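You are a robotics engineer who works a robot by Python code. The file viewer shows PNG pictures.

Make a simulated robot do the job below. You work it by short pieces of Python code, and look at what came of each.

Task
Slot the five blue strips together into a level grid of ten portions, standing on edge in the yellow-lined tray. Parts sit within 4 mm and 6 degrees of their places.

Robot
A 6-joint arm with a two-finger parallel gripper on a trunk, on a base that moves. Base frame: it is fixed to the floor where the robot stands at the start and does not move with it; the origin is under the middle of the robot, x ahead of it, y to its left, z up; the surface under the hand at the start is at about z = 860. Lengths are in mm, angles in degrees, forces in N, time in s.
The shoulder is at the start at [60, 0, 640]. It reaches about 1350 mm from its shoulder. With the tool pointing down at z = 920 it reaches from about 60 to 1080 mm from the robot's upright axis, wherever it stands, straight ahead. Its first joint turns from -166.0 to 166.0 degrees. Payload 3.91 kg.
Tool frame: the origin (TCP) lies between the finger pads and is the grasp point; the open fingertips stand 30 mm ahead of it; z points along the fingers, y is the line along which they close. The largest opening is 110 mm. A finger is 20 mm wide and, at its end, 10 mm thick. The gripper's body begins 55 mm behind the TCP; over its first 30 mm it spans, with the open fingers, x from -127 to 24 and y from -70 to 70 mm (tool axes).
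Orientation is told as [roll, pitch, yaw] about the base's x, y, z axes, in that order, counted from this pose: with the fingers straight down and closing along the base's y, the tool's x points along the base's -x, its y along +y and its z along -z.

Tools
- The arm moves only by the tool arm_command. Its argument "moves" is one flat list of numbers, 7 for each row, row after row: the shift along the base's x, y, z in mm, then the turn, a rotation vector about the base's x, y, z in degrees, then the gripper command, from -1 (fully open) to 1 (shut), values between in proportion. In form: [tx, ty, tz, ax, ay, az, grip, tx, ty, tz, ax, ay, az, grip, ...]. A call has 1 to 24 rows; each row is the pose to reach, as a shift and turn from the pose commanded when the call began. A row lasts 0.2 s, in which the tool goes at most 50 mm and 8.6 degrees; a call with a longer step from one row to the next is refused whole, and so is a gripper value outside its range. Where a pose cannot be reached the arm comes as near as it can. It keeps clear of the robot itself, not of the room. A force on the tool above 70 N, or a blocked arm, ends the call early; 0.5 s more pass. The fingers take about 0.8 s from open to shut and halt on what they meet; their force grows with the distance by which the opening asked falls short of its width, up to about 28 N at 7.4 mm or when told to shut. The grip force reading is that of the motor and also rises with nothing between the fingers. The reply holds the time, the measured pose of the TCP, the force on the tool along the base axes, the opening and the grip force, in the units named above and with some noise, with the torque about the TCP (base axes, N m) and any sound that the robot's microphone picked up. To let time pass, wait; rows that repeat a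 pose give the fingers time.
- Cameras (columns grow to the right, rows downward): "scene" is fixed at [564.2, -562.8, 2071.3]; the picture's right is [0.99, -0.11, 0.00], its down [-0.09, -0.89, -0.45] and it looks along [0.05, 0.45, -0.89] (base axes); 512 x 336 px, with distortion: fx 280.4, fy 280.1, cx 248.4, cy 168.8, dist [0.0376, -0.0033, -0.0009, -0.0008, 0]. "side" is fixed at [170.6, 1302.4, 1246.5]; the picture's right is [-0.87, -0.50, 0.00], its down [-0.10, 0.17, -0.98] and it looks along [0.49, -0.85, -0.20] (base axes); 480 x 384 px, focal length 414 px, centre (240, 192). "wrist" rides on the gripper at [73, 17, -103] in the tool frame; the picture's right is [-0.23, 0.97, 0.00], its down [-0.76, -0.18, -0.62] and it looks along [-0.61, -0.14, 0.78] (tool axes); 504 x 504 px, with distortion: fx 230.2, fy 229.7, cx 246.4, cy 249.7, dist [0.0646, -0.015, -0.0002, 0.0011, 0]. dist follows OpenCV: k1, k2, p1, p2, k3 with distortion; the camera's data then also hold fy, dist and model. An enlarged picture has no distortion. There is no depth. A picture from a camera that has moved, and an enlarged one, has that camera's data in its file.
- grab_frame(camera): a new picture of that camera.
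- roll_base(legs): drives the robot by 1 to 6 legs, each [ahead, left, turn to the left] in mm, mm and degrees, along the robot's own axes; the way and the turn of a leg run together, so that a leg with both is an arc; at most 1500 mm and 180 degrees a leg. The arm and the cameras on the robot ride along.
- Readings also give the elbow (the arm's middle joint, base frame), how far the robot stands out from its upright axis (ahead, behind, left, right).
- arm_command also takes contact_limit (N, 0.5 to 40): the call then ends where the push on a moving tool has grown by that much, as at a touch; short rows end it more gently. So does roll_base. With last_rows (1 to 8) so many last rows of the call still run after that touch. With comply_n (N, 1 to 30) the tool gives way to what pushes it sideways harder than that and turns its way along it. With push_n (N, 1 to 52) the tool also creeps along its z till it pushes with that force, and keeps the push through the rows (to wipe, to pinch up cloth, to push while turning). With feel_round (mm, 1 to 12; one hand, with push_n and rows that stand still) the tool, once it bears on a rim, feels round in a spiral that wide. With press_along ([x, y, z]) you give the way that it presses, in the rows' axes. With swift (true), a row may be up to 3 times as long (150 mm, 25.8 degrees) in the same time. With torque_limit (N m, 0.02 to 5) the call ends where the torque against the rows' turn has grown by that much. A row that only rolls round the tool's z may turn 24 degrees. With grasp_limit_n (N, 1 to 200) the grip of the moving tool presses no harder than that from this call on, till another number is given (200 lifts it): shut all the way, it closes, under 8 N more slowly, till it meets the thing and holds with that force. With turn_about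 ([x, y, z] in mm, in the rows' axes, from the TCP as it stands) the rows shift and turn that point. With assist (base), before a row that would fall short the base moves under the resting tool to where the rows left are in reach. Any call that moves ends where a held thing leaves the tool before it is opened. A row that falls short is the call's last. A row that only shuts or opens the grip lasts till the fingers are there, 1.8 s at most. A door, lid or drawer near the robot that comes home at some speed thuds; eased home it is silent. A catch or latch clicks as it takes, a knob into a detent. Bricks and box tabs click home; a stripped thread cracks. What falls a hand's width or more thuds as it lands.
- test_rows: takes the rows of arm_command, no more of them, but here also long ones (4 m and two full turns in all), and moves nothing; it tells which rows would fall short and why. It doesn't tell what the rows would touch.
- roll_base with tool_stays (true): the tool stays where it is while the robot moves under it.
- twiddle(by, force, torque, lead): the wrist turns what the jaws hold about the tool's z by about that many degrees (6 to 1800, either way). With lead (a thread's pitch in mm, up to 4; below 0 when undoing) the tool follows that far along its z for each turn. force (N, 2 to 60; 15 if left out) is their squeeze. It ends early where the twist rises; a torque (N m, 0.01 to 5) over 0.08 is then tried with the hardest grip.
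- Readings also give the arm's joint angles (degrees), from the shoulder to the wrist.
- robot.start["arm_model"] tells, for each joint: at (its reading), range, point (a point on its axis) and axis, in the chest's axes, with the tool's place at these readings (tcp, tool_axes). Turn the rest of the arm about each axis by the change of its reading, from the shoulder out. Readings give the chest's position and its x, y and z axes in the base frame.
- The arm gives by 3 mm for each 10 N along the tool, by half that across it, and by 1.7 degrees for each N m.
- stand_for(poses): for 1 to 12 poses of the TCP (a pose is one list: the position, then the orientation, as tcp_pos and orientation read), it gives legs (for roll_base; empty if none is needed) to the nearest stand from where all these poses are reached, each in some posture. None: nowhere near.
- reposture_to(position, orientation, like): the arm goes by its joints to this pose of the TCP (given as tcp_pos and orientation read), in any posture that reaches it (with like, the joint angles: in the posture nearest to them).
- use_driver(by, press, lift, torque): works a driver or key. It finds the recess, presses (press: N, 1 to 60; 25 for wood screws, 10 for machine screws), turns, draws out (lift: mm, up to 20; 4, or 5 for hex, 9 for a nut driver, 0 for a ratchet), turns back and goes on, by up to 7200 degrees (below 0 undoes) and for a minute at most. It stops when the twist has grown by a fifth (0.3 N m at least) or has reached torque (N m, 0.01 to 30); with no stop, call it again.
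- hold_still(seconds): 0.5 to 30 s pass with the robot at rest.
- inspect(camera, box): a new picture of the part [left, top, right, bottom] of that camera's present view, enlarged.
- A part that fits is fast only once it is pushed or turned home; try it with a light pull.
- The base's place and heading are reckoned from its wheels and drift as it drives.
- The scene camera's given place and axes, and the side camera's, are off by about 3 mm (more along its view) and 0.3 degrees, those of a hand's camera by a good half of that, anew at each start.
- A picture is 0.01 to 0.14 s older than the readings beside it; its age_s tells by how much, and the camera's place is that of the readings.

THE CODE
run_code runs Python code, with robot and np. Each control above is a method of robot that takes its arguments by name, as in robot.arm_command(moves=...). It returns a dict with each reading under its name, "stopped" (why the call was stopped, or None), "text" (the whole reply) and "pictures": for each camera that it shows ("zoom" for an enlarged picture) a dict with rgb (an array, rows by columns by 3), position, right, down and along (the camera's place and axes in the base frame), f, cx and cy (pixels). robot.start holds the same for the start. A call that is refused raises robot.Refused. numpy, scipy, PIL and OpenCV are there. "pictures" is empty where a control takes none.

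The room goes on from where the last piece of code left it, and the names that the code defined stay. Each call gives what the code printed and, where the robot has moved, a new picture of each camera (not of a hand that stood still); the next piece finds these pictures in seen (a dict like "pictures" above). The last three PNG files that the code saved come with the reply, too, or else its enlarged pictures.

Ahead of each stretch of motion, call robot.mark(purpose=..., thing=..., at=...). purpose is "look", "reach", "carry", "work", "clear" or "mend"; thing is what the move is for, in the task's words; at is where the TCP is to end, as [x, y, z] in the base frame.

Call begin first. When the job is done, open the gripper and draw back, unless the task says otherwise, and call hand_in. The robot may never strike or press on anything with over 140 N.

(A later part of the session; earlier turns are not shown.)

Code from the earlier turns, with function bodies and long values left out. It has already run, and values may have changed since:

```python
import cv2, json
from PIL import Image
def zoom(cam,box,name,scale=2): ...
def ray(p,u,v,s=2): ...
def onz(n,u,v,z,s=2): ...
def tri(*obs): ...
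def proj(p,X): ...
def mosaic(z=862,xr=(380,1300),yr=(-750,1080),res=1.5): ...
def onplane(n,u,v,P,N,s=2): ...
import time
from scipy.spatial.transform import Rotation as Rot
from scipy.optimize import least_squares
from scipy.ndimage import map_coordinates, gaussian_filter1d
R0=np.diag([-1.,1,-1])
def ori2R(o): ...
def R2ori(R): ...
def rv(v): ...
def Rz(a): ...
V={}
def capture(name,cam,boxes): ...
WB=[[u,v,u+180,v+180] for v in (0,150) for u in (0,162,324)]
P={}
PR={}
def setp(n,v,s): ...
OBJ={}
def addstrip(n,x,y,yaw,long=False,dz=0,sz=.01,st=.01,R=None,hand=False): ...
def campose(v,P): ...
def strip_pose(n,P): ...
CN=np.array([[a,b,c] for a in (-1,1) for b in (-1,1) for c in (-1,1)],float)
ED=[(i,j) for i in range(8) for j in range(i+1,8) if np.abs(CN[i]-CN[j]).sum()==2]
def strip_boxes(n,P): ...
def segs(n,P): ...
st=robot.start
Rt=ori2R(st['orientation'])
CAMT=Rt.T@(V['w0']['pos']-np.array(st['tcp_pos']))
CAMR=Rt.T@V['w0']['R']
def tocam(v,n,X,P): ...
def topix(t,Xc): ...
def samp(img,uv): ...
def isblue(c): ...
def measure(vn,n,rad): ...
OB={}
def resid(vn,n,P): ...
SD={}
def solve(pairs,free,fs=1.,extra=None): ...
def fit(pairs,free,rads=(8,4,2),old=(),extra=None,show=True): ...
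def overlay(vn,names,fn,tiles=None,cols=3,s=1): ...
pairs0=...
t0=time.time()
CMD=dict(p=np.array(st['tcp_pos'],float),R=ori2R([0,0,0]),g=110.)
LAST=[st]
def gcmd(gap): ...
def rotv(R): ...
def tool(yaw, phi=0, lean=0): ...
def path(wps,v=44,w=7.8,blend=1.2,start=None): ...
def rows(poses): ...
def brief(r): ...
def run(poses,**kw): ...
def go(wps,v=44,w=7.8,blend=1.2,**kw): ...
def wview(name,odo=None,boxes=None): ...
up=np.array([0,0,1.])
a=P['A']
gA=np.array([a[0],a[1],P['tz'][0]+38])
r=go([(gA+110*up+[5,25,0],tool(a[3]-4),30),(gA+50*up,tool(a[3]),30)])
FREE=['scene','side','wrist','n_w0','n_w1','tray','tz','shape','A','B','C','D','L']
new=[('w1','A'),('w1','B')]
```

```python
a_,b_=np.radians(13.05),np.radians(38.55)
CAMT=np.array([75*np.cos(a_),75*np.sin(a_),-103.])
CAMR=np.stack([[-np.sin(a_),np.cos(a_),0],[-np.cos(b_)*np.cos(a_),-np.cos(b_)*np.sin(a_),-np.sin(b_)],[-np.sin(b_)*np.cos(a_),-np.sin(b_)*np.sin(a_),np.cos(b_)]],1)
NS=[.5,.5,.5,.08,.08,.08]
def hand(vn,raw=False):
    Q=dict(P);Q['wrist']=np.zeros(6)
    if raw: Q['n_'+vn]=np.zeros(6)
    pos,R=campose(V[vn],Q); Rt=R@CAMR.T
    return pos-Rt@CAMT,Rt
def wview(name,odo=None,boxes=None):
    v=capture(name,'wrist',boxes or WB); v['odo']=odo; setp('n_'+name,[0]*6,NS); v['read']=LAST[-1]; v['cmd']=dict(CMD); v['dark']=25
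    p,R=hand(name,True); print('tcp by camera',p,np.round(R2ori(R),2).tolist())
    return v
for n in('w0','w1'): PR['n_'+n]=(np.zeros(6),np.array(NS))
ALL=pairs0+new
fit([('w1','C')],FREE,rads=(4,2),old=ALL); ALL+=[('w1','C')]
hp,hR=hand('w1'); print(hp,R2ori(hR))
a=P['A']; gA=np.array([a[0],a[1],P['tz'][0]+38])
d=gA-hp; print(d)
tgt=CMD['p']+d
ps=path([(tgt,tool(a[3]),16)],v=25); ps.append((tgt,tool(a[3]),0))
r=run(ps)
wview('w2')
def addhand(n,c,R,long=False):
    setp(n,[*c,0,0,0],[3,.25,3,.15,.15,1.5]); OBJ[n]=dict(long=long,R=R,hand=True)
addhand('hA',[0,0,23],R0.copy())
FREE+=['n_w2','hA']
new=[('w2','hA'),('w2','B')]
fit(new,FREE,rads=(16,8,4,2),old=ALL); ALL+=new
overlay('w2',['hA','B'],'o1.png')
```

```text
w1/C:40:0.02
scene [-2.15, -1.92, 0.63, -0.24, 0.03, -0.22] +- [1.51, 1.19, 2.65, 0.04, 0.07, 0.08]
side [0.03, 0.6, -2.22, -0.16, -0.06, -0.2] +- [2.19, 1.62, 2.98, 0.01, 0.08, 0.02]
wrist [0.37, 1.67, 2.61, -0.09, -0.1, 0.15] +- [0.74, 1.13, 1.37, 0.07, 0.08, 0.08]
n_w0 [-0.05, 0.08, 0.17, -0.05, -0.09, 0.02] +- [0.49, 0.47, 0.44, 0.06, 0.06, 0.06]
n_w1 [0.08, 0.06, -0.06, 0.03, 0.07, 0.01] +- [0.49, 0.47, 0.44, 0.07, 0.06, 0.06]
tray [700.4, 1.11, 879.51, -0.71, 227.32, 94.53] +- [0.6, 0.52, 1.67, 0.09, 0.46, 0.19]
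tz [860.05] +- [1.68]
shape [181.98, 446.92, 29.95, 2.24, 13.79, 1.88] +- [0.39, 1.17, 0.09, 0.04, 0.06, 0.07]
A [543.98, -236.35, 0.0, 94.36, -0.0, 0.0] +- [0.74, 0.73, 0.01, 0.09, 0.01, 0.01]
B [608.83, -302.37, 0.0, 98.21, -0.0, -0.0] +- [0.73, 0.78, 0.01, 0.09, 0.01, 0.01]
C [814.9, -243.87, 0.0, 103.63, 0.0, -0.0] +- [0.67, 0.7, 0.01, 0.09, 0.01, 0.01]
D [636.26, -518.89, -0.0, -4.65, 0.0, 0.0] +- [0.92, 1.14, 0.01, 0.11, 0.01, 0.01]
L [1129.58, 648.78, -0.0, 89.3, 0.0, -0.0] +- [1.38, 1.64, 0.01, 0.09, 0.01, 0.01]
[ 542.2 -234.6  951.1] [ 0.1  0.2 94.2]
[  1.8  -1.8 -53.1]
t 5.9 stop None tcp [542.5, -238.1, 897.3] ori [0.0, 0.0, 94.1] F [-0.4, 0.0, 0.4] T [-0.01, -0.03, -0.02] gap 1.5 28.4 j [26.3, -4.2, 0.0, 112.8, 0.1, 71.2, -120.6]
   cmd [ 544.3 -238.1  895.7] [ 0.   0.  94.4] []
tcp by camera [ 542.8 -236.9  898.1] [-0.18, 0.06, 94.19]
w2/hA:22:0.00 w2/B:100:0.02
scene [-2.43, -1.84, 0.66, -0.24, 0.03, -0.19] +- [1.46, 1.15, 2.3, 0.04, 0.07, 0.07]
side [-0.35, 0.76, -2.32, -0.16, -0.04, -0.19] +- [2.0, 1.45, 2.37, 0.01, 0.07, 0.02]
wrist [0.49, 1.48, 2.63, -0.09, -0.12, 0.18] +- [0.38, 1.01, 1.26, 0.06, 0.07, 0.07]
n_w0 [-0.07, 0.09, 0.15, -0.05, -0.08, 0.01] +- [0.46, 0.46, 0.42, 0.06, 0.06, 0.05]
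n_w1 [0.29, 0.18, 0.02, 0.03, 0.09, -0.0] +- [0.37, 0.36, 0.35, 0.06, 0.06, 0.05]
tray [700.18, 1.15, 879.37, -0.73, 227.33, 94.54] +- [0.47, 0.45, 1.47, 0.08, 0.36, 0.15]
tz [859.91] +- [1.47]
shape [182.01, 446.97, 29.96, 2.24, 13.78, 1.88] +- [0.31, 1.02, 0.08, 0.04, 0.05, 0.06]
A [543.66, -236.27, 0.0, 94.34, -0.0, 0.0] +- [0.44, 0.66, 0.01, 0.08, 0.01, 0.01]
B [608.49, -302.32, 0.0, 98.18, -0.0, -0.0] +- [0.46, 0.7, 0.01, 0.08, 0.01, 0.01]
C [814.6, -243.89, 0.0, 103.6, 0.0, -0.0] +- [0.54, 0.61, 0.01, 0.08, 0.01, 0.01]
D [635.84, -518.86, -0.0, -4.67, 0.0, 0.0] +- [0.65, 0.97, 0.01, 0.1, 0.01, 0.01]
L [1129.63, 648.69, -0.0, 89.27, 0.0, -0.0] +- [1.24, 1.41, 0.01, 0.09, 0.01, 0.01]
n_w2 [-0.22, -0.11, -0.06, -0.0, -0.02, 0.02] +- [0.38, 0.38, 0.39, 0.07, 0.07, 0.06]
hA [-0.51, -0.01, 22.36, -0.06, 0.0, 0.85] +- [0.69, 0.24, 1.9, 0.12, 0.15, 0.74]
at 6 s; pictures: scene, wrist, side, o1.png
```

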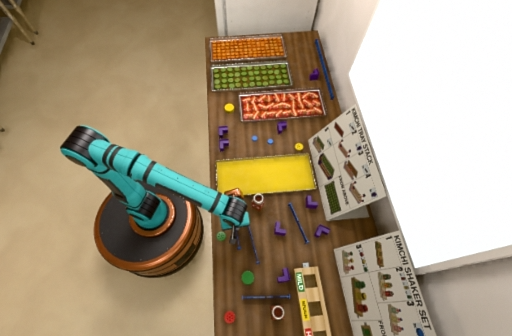

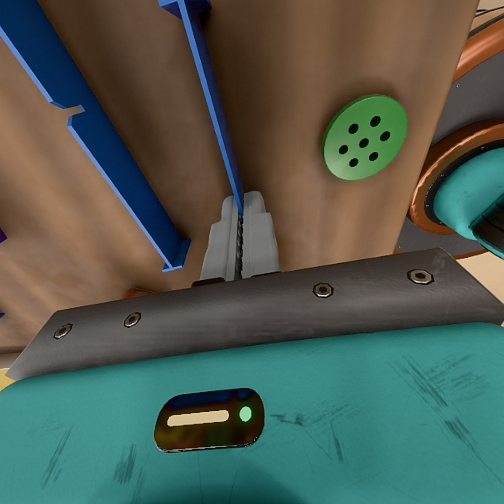

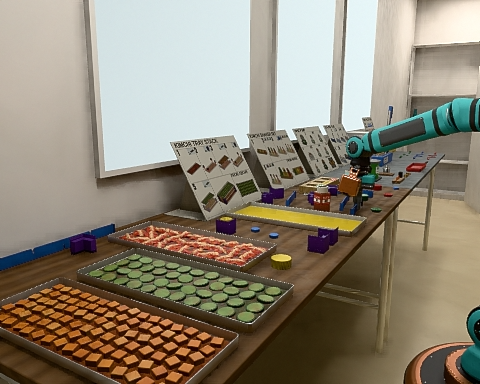

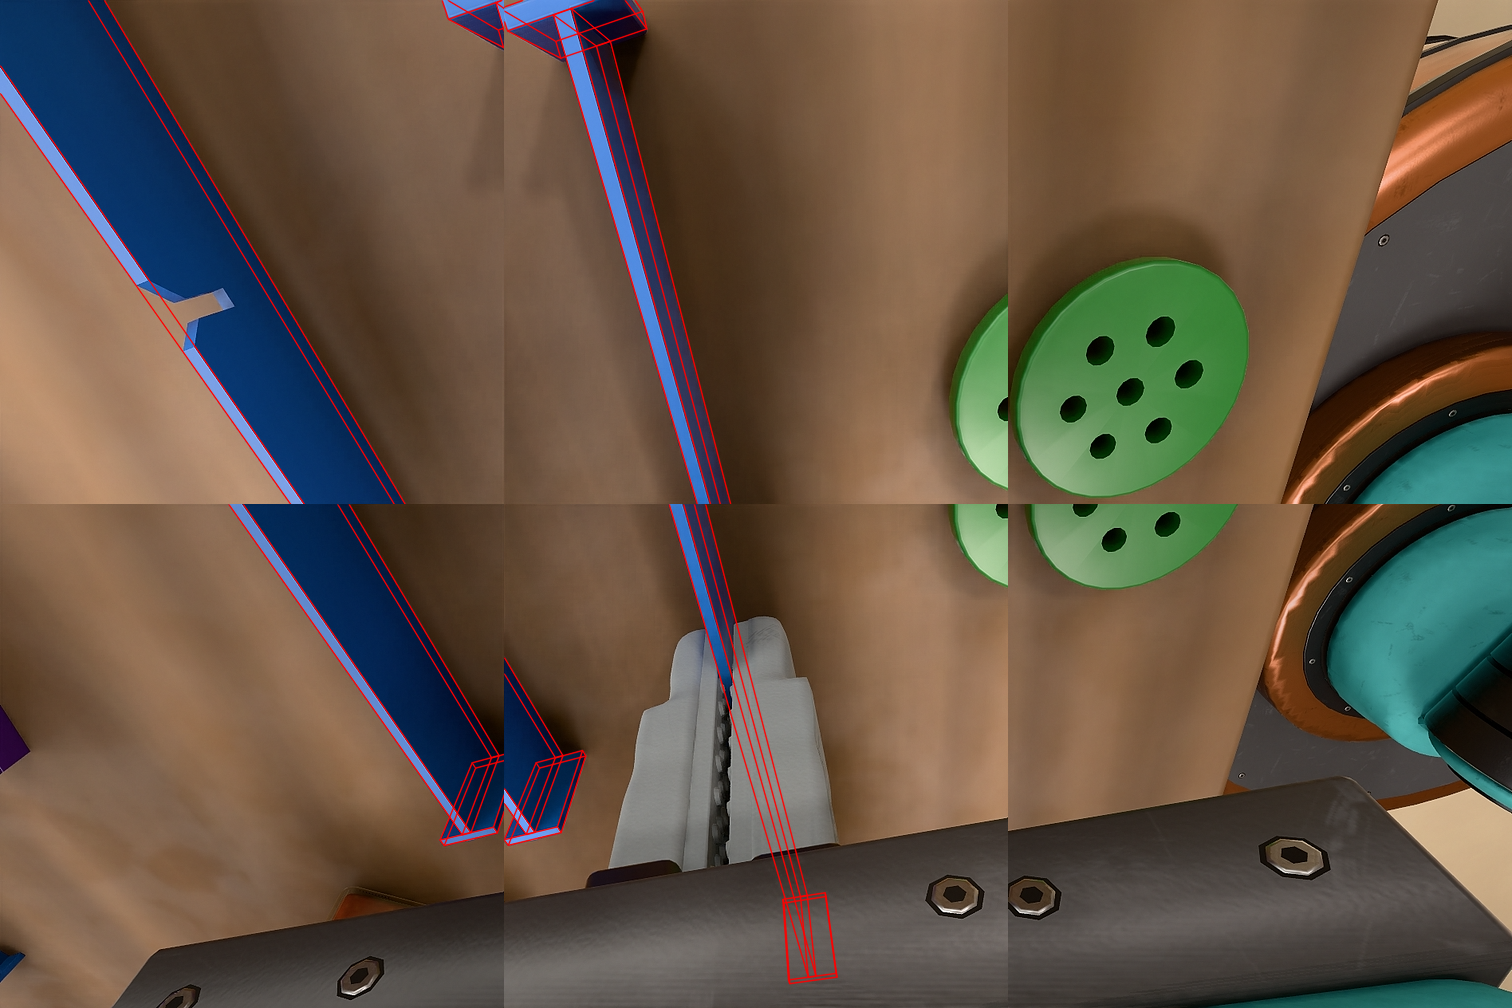

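```python
def rect(vn,n,ur,vr,res=.1,side=0,Q=None):
    Q=Q or P
    c,R=strip_pose(n,Q); U,W=np.meshgrid(np.arange(ur[0],ur[1],res),np.arange(vr[1],vr[0],-res))
    X=c+U[...,None]*R[:,0]+W[...,None]*R[:,2]+side*R[:,1]
    Xc=tocam(V[vn],n,X,Q); out=np.zeros(U.shape+(3,),np.float32); best=np.zeros(U.shape)
    for t in V[vn]['tiles']:
        uv=topix(t,Xc);H,Wd=t['rgb'].shape[:2]
        m=np.minimum(np.minimum(uv[...,0],Wd-uv[...,0]),np.minimum(uv[...,1],H-uv[...,1]))
        k=m>best; out[k]=samp(t['rgb'].astype(np.float32),uv[k]); best[k]=m[k]
    return out
ims=[]
for vn in('sd0',):
  for u0 in(-135,-45,45):
    o=rect(vn,'L',(u0-15,u0+15),(-20,20),.1); ims.append(o)
    for vv in ((14,13,12,11,7,4) if u0!=-45 else (-14,-13,-12,-11,-7,-4)):
        row=o[int((20-vv)/.1)]; b=row[:,2]-row[:,0]; th=(np.median(b)+b[100:200].min())/2
        k=np.where(b[80:220]<th)[0]+80; print(u0,vv,round(u0-15+k.min()*.1,2),round(u0-15+k.max()*.1,2),'mid',round(u0-15+(k.min()+k.max())*.05,2))
ims.append(rect('w2','B',(-15,15),(-20,20),.1,side=1.1))
Image.fromarray(np.hstack(ims).astype(np.uint8)).save('o1.png')
```

```text
-135 14 -138.1 -131.7 mid -134.9
-135 13 -137.4 -132.4 mid -134.9
-135 12 -136.9 -133.0 mid -134.95
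-135 11 -136.5 -133.6 mid -135.05
-135 7 -136.3 -134.2 mid -135.25
-135 4 -136.1 -128.1 mid -132.1
-45 -14 -48.6 -42.2 mid -45.4
-45 -13 -48.0 -42.9 mid -45.45
-45 -12 -47.4 -43.6 mid -45.5
-45 -11 -46.9 -44.1 mid -45.5
-45 -7 -46.6 -44.3 mid -45.45
-45 -4 -46.6 -44.2 mid -45.4
45 14 42.2 48.9 mid 45.55
45 13 42.8 48.2 mid 45.5
45 12 43.3 47.7 mid 45.5
45 11 43.9 47.0 mid 45.45
45 7 44.1 46.2 mid 45.15
45 4 44.0 46.2 mid 45.1
at 6 s; pictures: o1.png
```

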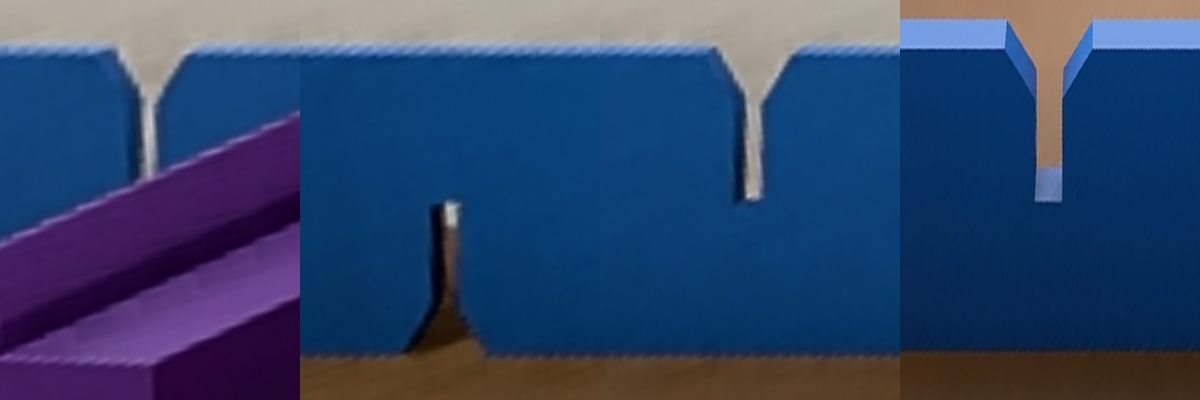

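```python
def place(s,tr='tray'):
    x,y,z,a=P[tr][:4]; return np.array([x,y,0])+s*Rz(a)[:,0],a
pA,ta=place(-135.3)
robot.mark(purpose='carry',thing='first short blue strip',at=(pA+900*up).tolist())
p0=CMD['p']
r=go([(p0+52*up,CMD['R'],0),(pA+948*up,tool(ta+90),0),(pA+923*up,tool(ta+90),0)],v=40,blend=.7)
wview('w3')
FREE+=['n_w3']
PR['hA']=(np.array([-.55,0,23.2,0,0,0]),np.array([.5,.25,.5,.15,.15,.2]))
new=[('w3','hA'),('w3','tray')]
fit(new,FREE,rads=(16,8,4,2),old=ALL); ALL+=new
def held(vn,n):
    hp,hR=hand(vn); c,R=strip_pose(n,P); return hp+hR@c,hR@R
c,R=held('w3','hA'); pA,ta=place(-135.3); print(c,Rot.from_matrix(R).as_euler('xyz',degrees=True),pA,ta)
overlay('w3',['hA','tray'],'o1.png')
```

```text
t 8.8 stop None tcp [564.1, 4.1, 922.9] ori [0.1, 0.0, 89.5] F [-0.2, 0.6, 0.2] T [0.0, 0.01, 0.02] gap 1.5 28.3 j [-0.5, -8.1, 0.0, 113.7, 0.0, 74.4, -89.0]
   cmd [564.9   2.9 923. ] [ 0.   0.  89.3] []
tcp by camera [564.3   5.6 925.5] [0.18, -0.02, 89.37]
w3/hA:20:0.04 w3/tray:45:0.07
scene [-2.51, -0.96, 2.89, -0.24, 0.04, -0.17] +- [1.43, 1.04, 1.83, 0.04, 0.06, 0.07]
side [-0.51, 1.69, -0.04, -0.16, -0.01, -0.19] +- [1.71, 1.03, 1.95, 0.01, 0.06, 0.02]
wrist [0.4, 0.93, 4.04, -0.06, -0.13, 0.22] +- [0.33, 0.7, 0.8, 0.06, 0.06, 0.06]
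n_w0 [-0.35, 0.18, 0.08, -0.06, -0.11, -0.01] +- [0.43, 0.43, 0.39, 0.06, 0.05, 0.05]
n_w1 [0.41, 0.11, -0.42, 0.02, 0.07, -0.02] +- [0.34, 0.34, 0.31, 0.06, 0.05, 0.05]
tray [700.12, 0.77, 878.44, -0.76, 227.06, 94.45] +- [0.41, 0.38, 1.01, 0.07, 0.31, 0.12]
tz [858.99] +- [1.01]
shape [181.76, 446.51, 29.93, 2.22, 13.78, 1.86] +- [0.27, 0.96, 0.07, 0.04, 0.05, 0.06]
A [543.7, -236.3, 0.0, 94.31, -0.0, 0.0] +- [0.4, 0.51, 0.01, 0.07, 0.01, 0.01]
B [608.42, -302.29, 0.0, 98.16, -0.0, -0.0] +- [0.44, 0.55, 0.01, 0.07, 0.01, 0.01]
C [814.3, -244.04, 0.0, 103.58, 0.0, -0.0] +- [0.51, 0.54, 0.01, 0.07, 0.01, 0.01]
D [635.64, -518.6, -0.0, -4.7, 0.0, 0.0] +- [0.62, 0.79, 0.01, 0.09, 0.01, 0.01]
L [1129.37, 647.39, -0.0, 89.24, 0.0, 0.0] +- [1.13, 1.2, 0.01, 0.08, 0.01, 0.01]
n_w2 [-0.25, -0.05, -0.3, 0.0, -0.02, 0.03] +- [0.35, 0.36, 0.37, 0.07, 0.07, 0.06]
hA [-0.85, -0.08, 23.04, -0.18, -0.0, 0.09] +- [0.38, 0.23, 0.48, 0.08, 0.15, 0.19]
n_w3 [-0.02, 0.22, 0.91, 0.02, 0.05, 0.01] +- [0.37, 0.36, 0.34, 0.07, 0.06, 0.06]
[564.4   7.2 901.8] [ 0.2  0.1 89.6] [564.8   2.6   0. ] -0.7604304827453015
at 9 s; pictures: scene, wrist, side, o1.png
```

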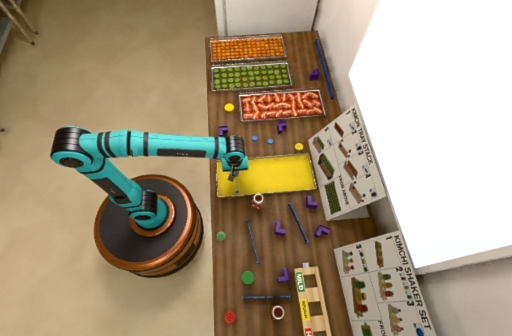

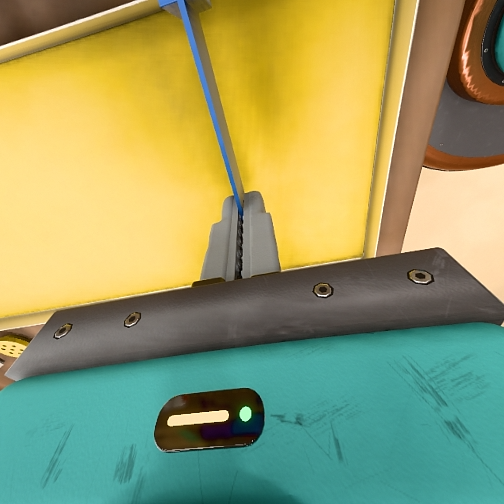

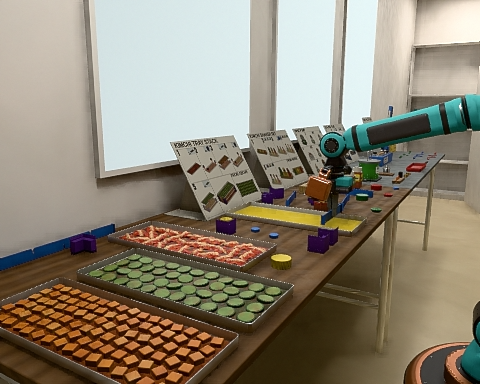

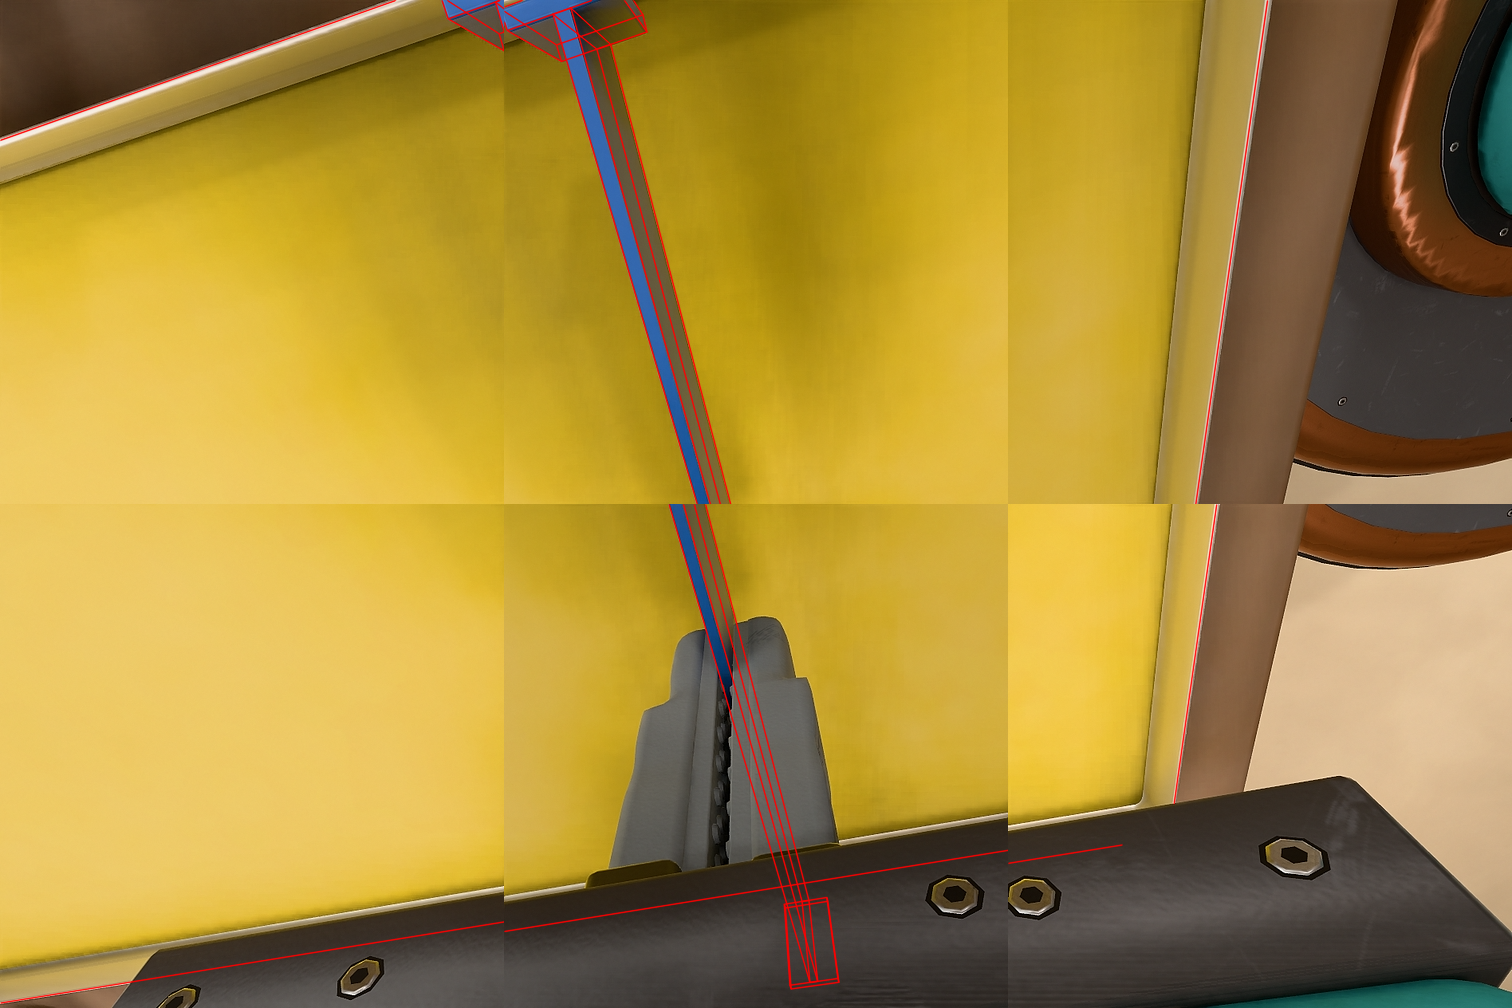

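```python
def fview(name,cam,pts):
    p=robot.start['pictures'][cam]; H,W=p['rgb'].shape[:2]; w,h=(85,56) if cam=='scene' else (80,64)
    B=[]
    for X in pts:
        u,v=proj(p,X); u=np.clip(u-w/2,0,W-w); v=np.clip(v-h/2,0,H-h); B.append([int(u),int(v),int(u)+w,int(v)+h])
    return capture(name,cam,B)
def addfree(n,c,R,long=False):
    setp(n,[c[0],c[1],c[2]-P['tz'][0]-P['shape'][2]/2,0,0,0],[10,10,10,3,3,3]); OBJ[n]=dict(long=long,R=R,hand=False)
fview('sc3','scene',[c]);fview('sd3','side',[c])
addfree('A3',c,R)
new=[('sc3','A3'),('sd3','A3')]
fit(new,['A3'],rads=(8,4,2))
c3,R3=strip_pose('A3',P); print(c3,Rot.from_matrix(R3).as_euler('xyz',degrees=True))
TIES=[('w3','hA','A3')]
def handQ(vn,Q):
    Q=dict(Q);Q['wrist']=np.zeros(6); pos,R=campose(V[vn],Q); Rt=R@CAMR.T
    return pos-Rt@CAMT,Rt
def ties(Q):
    o=[]
    for vn,h,w in TIES:
        hp,hR=handQ(vn,Q); c,R=strip_pose(h,Q); cw,Rw=strip_pose(w,Q)
        o+=[(hp+hR@c-cw)/.05,rotv(hR@R@Rw.T)/.02]
    return np.concatenate(o)
FREE+=['A3']
fit(new+[('w3','tray'),('w3','hA')],FREE,rads=(4,2),old=[x for x in ALL if x[0]!='w3'],extra=ties); ALL+=new
c,R=held('w3','hA'); pA,ta=place(-135.3); print(c,Rot.from_matrix(R).as_euler('xyz',degrees=True),pA,ta)
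overlay('sc3',['A3','tray'],'o1.png',cols=1,s=2);overlay('sd3',['A3','tray'],'o2.png',cols=1,s=2)
```

```text
sc3/A3:42:0.25 sd3/A3:30:0.17
A3 [564.06, 6.49, 26.55, 0.06, 0.01, -0.14] +- [0.07, 0.23, 0.11, 0.05, 0.09, 0.29]
[564.1   6.5 900.5] [ 0.1  0.1 89.6]
sc3/A3:44:0.25 sd3/A3:30:0.17 w3/tray:45:0.17 w3/hA:21:0.01
scene [-2.88, -1.41, 2.48, -0.23, 0.06, -0.15] +- [1.36, 0.98, 1.7, 0.04, 0.06, 0.06]
side [-1.67, 0.86, 0.04, -0.16, 0.03, -0.18] +- [1.65, 0.63, 1.93, 0.01, 0.06, 0.02]
wrist [0.64, 1.41, 3.62, -0.08, -0.17, 0.21] +- [0.29, 0.44, 0.51, 0.05, 0.06, 0.06]
n_w0 [-0.36, 0.25, 0.06, -0.05, -0.09, 0.01] +- [0.43, 0.43, 0.38, 0.06, 0.05, 0.05]
n_w1 [0.26, 0.28, -0.44, 0.02, 0.08, 0.01] +- [0.33, 0.34, 0.31, 0.06, 0.05, 0.04]
tray [700.23, 0.87, 879.27, -0.78, 227.01, 94.44] +- [0.39, 0.38, 0.58, 0.07, 0.3, 0.12]
tz [859.85] +- [0.58]
shape [181.69, 446.45, 29.9, 2.23, 13.79, 1.87] +- [0.26, 0.95, 0.07, 0.04, 0.05, 0.06]
A [543.71, -236.07, 0.0, 94.28, -0.0, 0.0] +- [0.38, 0.5, 0.01, 0.07, 0.01, 0.01]
B [608.37, -302.07, 0.0, 98.12, -0.0, -0.0] +- [0.42, 0.54, 0.01, 0.07, 0.01, 0.01]
C [814.26, -243.94, 0.0, 103.54, 0.0, -0.0] +- [0.49, 0.54, 0.01, 0.07, 0.01, 0.01]
D [635.44, -518.36, -0.0, -4.73, 0.0, 0.0] +- [0.6, 0.78, 0.01, 0.09, 0.01, 0.01]
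L [1129.79, 647.24, -0.0, 89.21, 0.0, -0.0] +- [1.11, 1.18, 0.01, 0.07, 0.01, 0.01]
n_w2 [-0.32, 0.08, -0.44, -0.0, -0.02, 0.04] +- [0.34, 0.35, 0.36, 0.07, 0.07, 0.06]
hA [-0.84, -0.07, 23.12, -0.2, 0.0, 0.04] +- [0.37, 0.23, 0.48, 0.07, 0.13, 0.1]
n_w3 [0.25, -0.17, 1.12, 0.01, 0.01, -0.06] +- [0.32, 0.31, 0.32, 0.06, 0.05, 0.05]
A3 [564.18, 7.04, 26.56, 0.05, 0.05, -0.07] +- [0.36, 0.39, 0.14, 0.07, 0.08, 0.14]
[564.2   7.1 901.4] [ 0.1  0.  89.6] [564.9   2.7   0. ] -0.782642476018264
at 9 s; pictures: o1.png, o2.png
```

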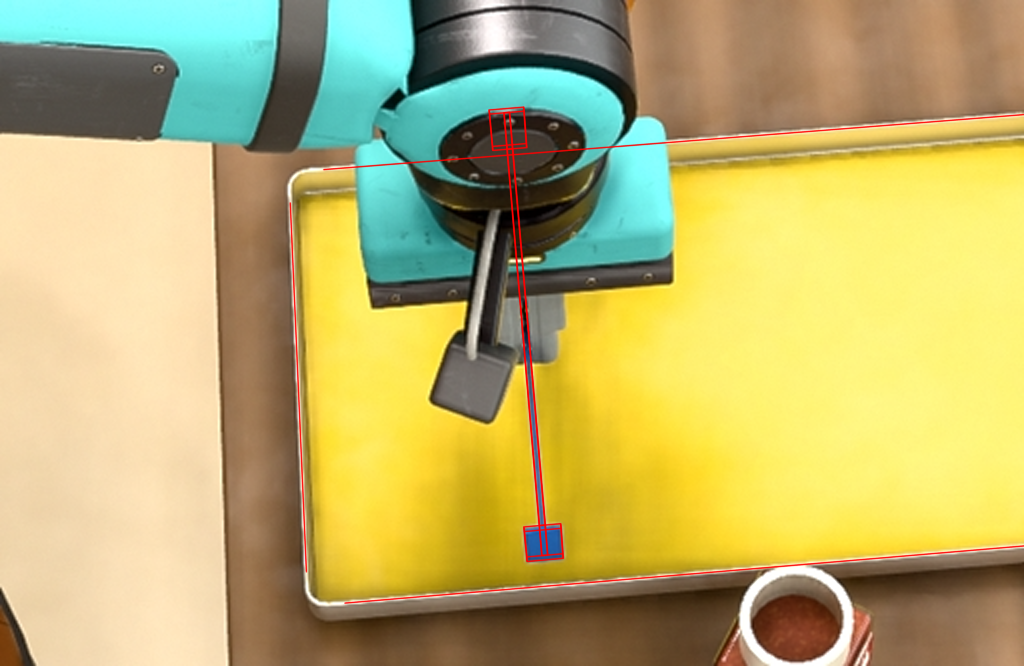

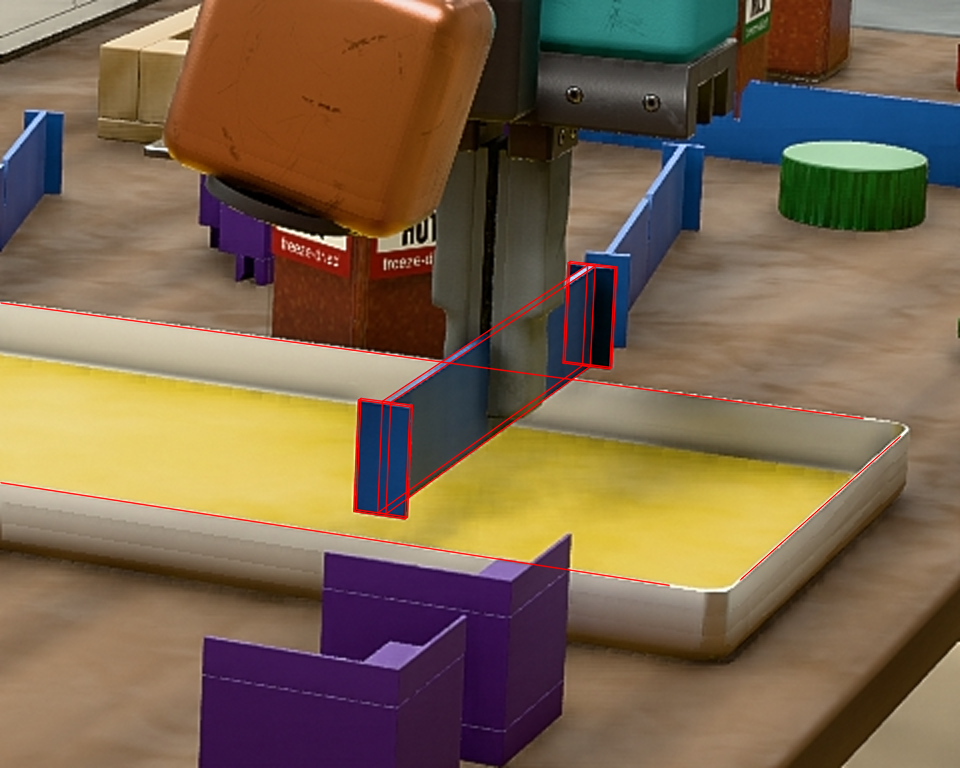

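```python
d=pA-c; d[2]=0
p0=CMD['p']; Rn=Rz(-.35)@CMD['R']
r=run([(p0+d-3*up,Rn,0),(p0+d-8*up,Rn,0),(p0+d-13*up,Rn,0),(p0+d-18*up,Rn,0),(p0+d-21*up,Rn,0)],contact_limit=3)
def eul(R): return np.round(Rot.from_matrix(R).as_euler('xyz',degrees=True),2).tolist()
def look(k,h,others=('tray',),odo=None,fixed=True,show=False):
    vn='w%s'%k; wview(vn,odo)
    new=[(vn,h)]+[(vn,o) for o in others]
    fit(new,['n_'+vn,h],rads=(12,6,3,2),show=False)
    c,R=held(vn,h); print('wrist only',c,eul(R),P[h])
    if fixed:
        w='%s_%s'%(h,k); pts=[c] if not OBJ[h]['long'] else [c-110*R[:,0],c+110*R[:,0]]
        fview('sc%s'%k,'scene',pts);fview('sd%s'%k,'side',pts); addfree(w,c,R,OBJ[h]['long'])
        n2=[('sc%s'%k,w),('sd%s'%k,w)]
        fit(n2,[w],rads=(6,3,2),show=False); c,R=strip_pose(w,P); print('fixed only',c,eul(R))
        TIES.append((vn,h,w)); new+=n2
        fit(new,['n_'+vn,h,w],rads=(3,2),extra=lambda Q:ties(Q)[-6:],show=True)
        c,R=held(vn,h); print('joint',c,eul(R))
    return c,R,new
c,R,new=look(4,'hA'); print(place(-135.3))
ALL+=new; FREE+=['n_w4','hA_4']
overlay('w4',['hA','tray'],'o1.png')
```

```text
t 10.3 stop None tcp [564.5, -1.3, 903.6] ori [0.2, 0.0, 89.0] F [-0.1, 0.4, -0.7] T [-0.02, -0.03, 0.0] gap 1.5 28.4 j [0.1, -7.5, 0.0, 115.4, 0.0, 72.2, -89.1]
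   cmd [565.6  -1.5 902. ] [ 0.   0.  88.9] []
tcp by camera [564.5   0.3 904.3] [0.16, -0.05, 88.95]
wrist only [565.1   1.2 880.8] [0.15, 0.01, 89.07] [ 0.  -0.1 23.  -0.1 -0.   0.1]
fixed only [565.    1.9 880.7] [0.34, 0.09, 89.14]
w4/hA:19:0.01 w4/tray:36:0.07 sc4/hA_4:34:0.26 sd4/hA_4:19:0.21
n_w4 [-0.25, 0.47, 1.0, 0.01, -0.04, 0.0] +- [0.18, 0.18, 0.11, 0.06, 0.05, 0.06]
hA [0.05, -0.11, 23.14, -0.13, -0.06, 0.18] +- [0.11, 0.06, 0.22, 0.04, 0.14, 0.13]
hA_4 [565.09, 1.17, 5.87, -0.01, -0.14, 0.05] +- [0.07, 0.12, 0.19, 0.05, 0.13, 0.15]
joint [565.1   1.2 880.7] [0.19, 0.14, 89.06]
(array([564.9,   2.7,   0. ]), np.float64(-0.782642476018264))
at 10 s; pictures: scene, wrist, side, o1.png
```

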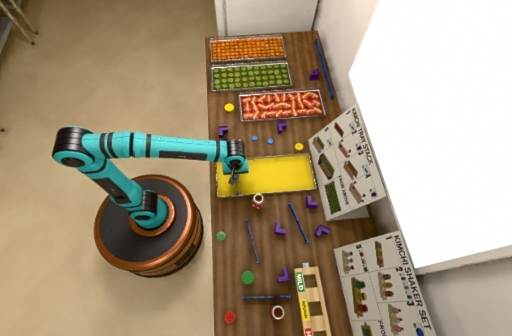

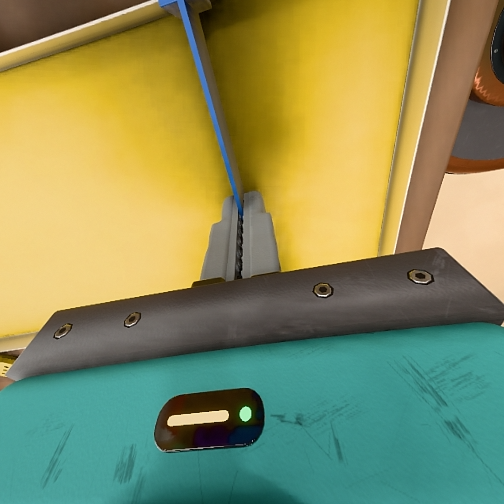

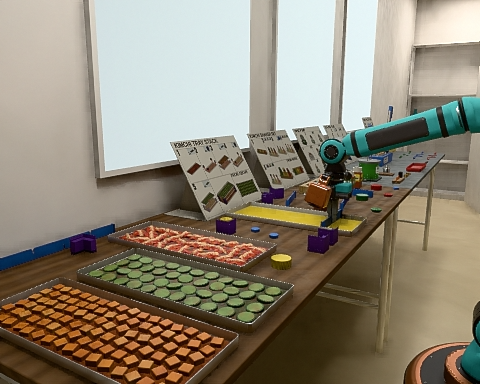

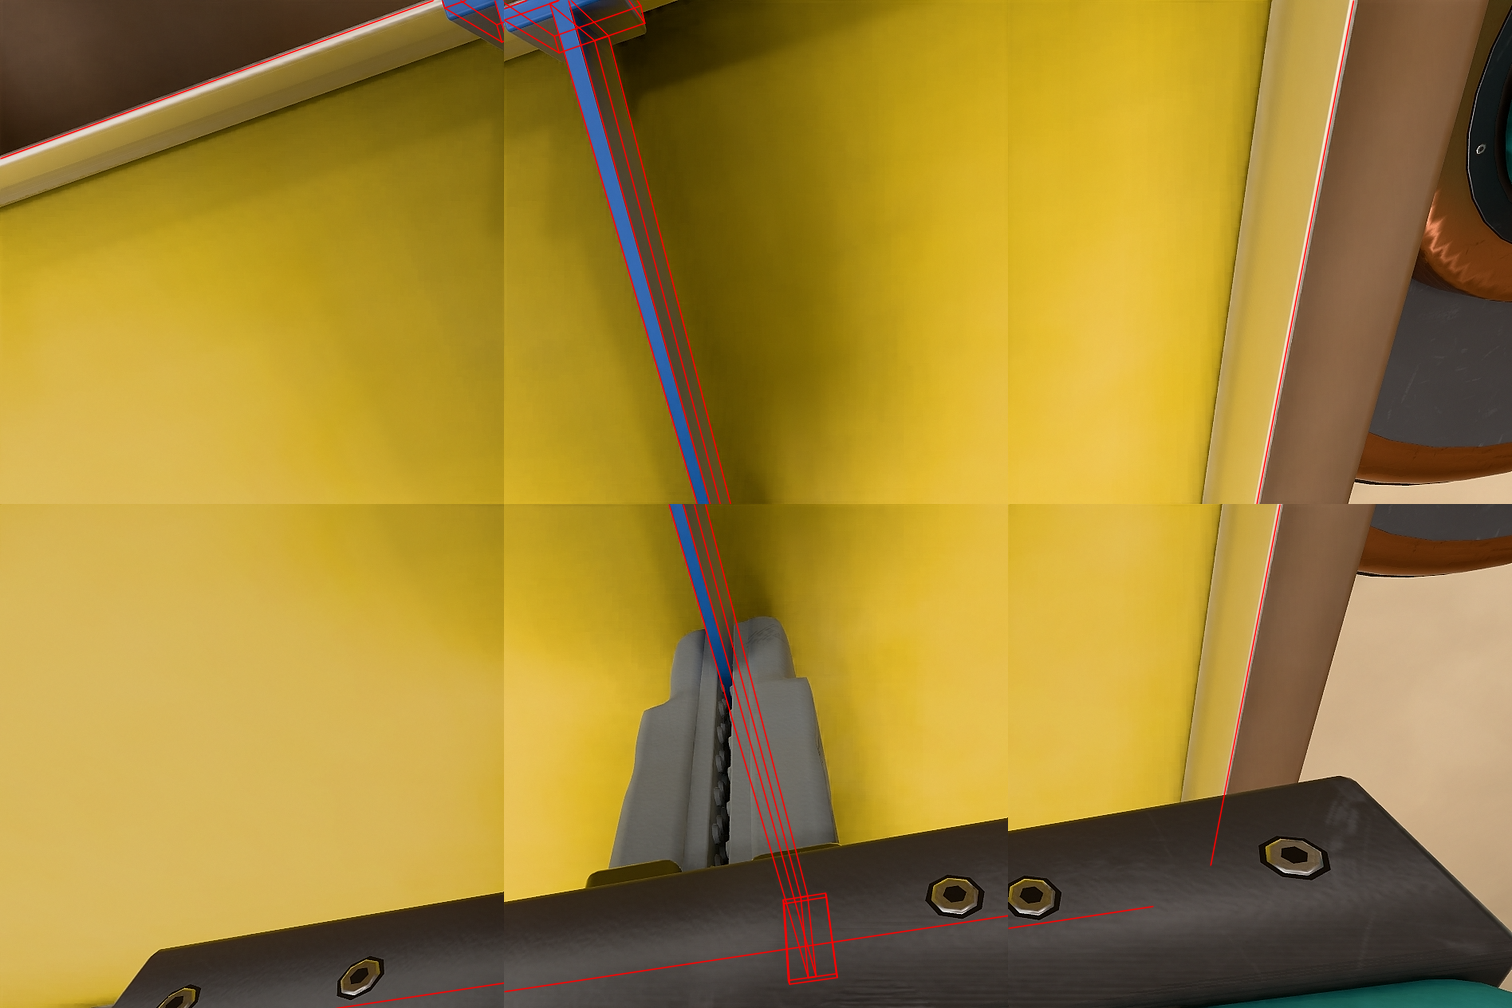

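```python
ims=[cv2.resize(V[k]['tiles'][1]['rgb'][:130,:170].astype(np.uint8),None,fx=3,fy=3,interpolation=cv2.INTER_CUBIC) for k in('w2','w3','w4')]
ims2=[cv2.resize(V[k]['tiles'][4]['rgb'][90:220,140:310].astype(np.uint8),None,fx=3,fy=3,interpolation=cv2.INTER_CUBIC) for k in('w2','w3','w4')]
Image.fromarray(np.vstack([np.hstack(ims),np.hstack(ims2)])).save('o1.png')
for k in('w2','w3','w4'): print([(t['f'],t['cx'],t['cy'],t['age_s']) for t in V[k]['tiles'][:2]])
overlay('sc4',['hA_4','tray'],'o2.png',cols=1,s=2);overlay('sd4',['hA_4','tray'],'o3.png',cols=1,s=2)
```

```text
[(677.1, 689.9, 698.6, 0.021), (654.0, 236.8, 687.1, 0.021)]
[(677.1, 689.9, 698.6, 0.048), (654.0, 236.8, 687.1, 0.048)]
[(677.1, 689.9, 698.6, 0.038), (654.0, 236.8, 687.1, 0.038)]
at 10 s; pictures: o1.png, o2.png, o3.png
```

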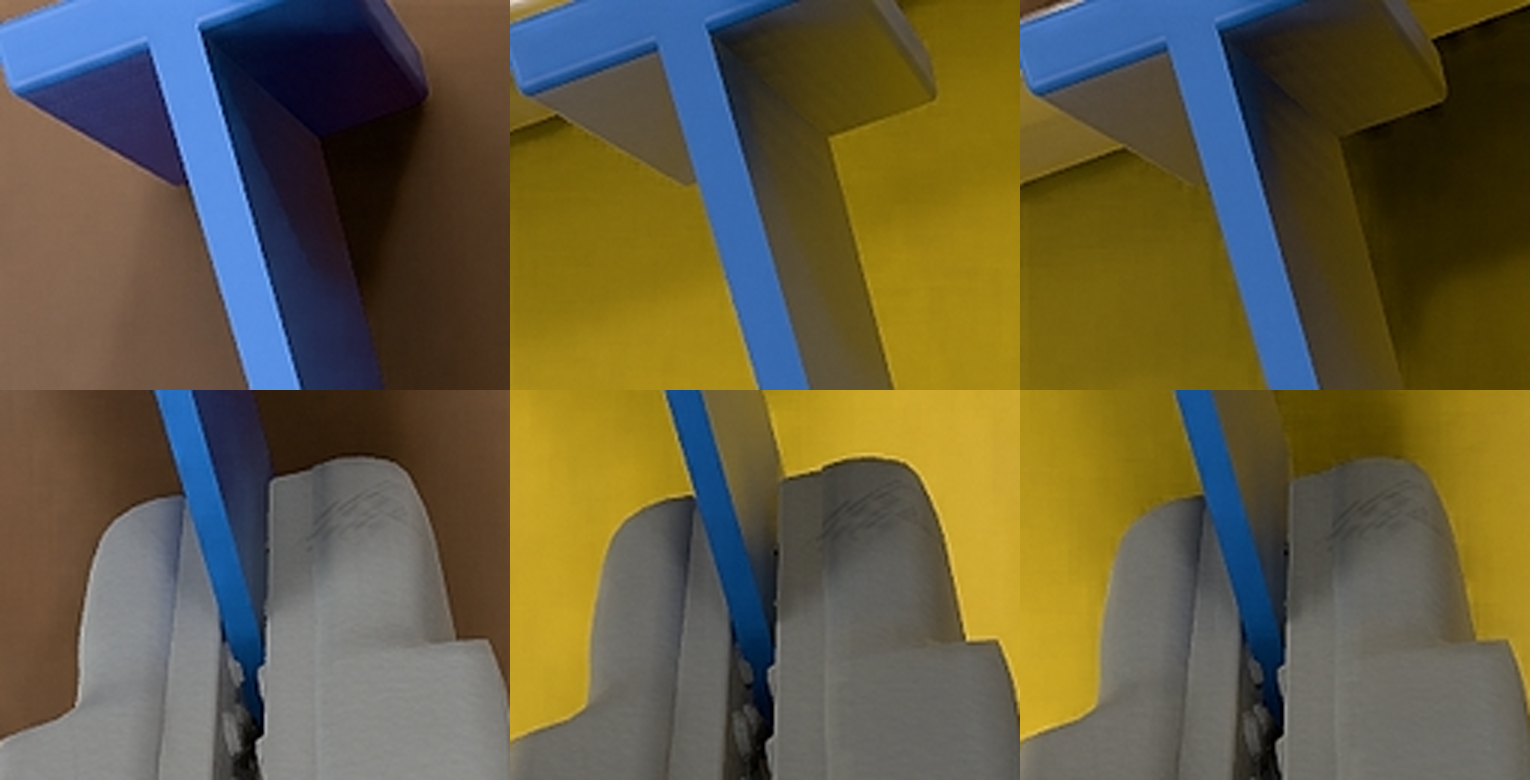

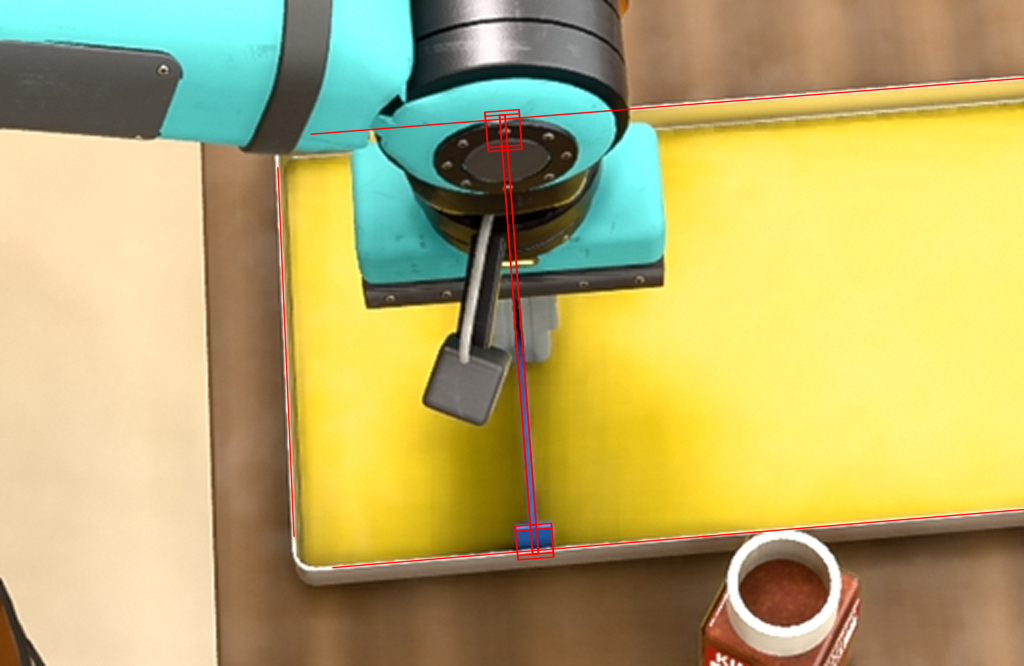

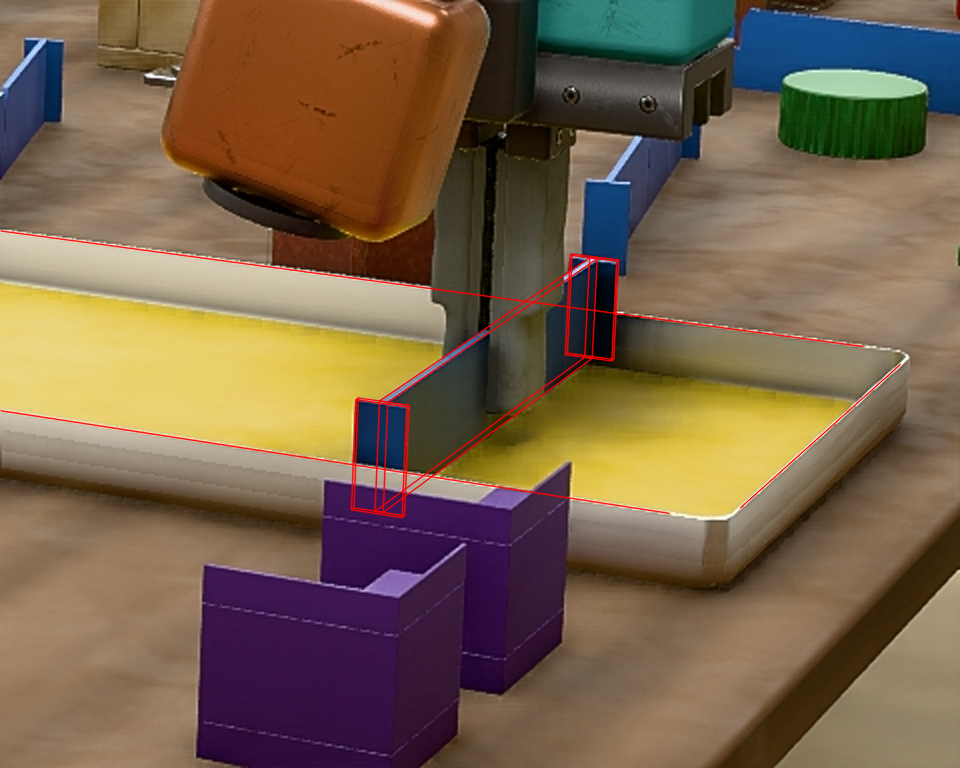

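```python
p0=CMD['p'].copy(); Rn=CMD['R']; d=np.array([0,.5,0])
r=run([(p0+d-k*up,Rn,0) for k in (1.5,3,4,4.7,5.4,6.1)],contact_limit=2)
fit([('w2','hA')],FREE,rads=(6,2),old=[x for x in ALL if x!=('w2','hA')],extra=ties,show=False)
for k in('wrist','tray','tz','hA','B'): print(k,np.round(P[k],2).tolist())
def look(k,h,others=('tray',),odo=None,fixed=True,refit=False):
    vn='w%s'%k; wview(vn,odo)
    hs=[h] if refit else []
    new=[(vn,h)]+[(vn,o) for o in others]
    fit(new,['n_'+vn]+hs,rads=(12,6,3,2),show=False)
    c,R=held(vn,h); print('wrist only',c,eul(R),P[h])
    if fixed:
        w='%s_%s'%(h,k); pts=[c] if not OBJ[h]['long'] else [c-110*R[:,0],c+110*R[:,0]]
        fview('sc%s'%k,'scene',pts);fview('sd%s'%k,'side',pts); addfree(w,c,R,OBJ[h]['long'])
        n2=[('sc%s'%k,w),('sd%s'%k,w)]
        fit(n2,[w],rads=(6,3,2),show=False); c,R=strip_pose(w,P); print('fixed only',c,eul(R),SD[w])
        TIES.append((vn,h,w)); new+=n2
        fit(new,['n_'+vn,w]+hs,rads=(3,2),extra=lambda Q:ties(Q)[-6:],show=False)
        c,R=held(vn,h); print('joint',c,eul(R),P[h])
    print(' '.join(f'{a}/{b}:{len(OB[a,b])}:{np.median(np.abs(resid(a,b,P))) if len(OB[a,b]) else 0:.2f}' for a,b in new),P['n_'+vn])
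    return c,R,new
c,R,new=look(5,'hA'); print(place(-135.3))
overlay('w5',['hA','tray'],'o1.png',tiles=[0,1,2])
```

```text
t 11.5 stop stopped in row 3: the force on the tool changed by as much as was asked; the commanded pose now lies on the row's line, as far along as the tool got tcp [565.1, 0.4, 901.1] ori [0.2, 0.0, 89.0] F [-0.2, 0.1, 0.1] T [0.03, 0.0, -0.03] gap 1.5 27.9 j [0.1, -7.5, 0.0, 115.5, 0.0, 72.0, -89.1]
   cmd [565.1   0.4 901.1] [ 0.   0.  88.9] []
wrist [0.69, 1.72, 3.92, -0.05, -0.19, 0.22]
tray [700.07, 0.85, 879.45, -0.8, 226.82, 94.36]
tz [860.04]
hA [-0.69, -0.13, 23.12, -0.16, -0.03, 0.1]
B [608.27, -301.85, 0.0, 98.12, -0.0, -0.0]
tcp by camera [565.6   0.8 903. ] [0.19, 0.03, 88.94]
wrist only [566.    1.9 879.7] [0.2, 0.1, 89.08] [-0.7 -0.1 23.1 -0.2 -0.   0.1]
fixed only [565.5   2.1 879.2] [0.37, 0.04, 89.14] [0.1 0.3 0.2 0.1 0.1 0.4]
joint [565.6   1.8 879.1] [0.19, 0.12, 89.1] [-0.7 -0.1 23.1 -0.2 -0.   0.1]
w5/hA:18:0.00 w5/tray:37:0.04 sc5/hA_5:32:0.26 sd5/hA_5:17:0.22 [ 0.2 -0.3  0.8 -0.  -0.  -0. ]
(array([564.8,   2.7,   0. ]), np.float64(-0.7953507327466582))
at 11 s; pictures: scene, wrist, side, o1.png
```

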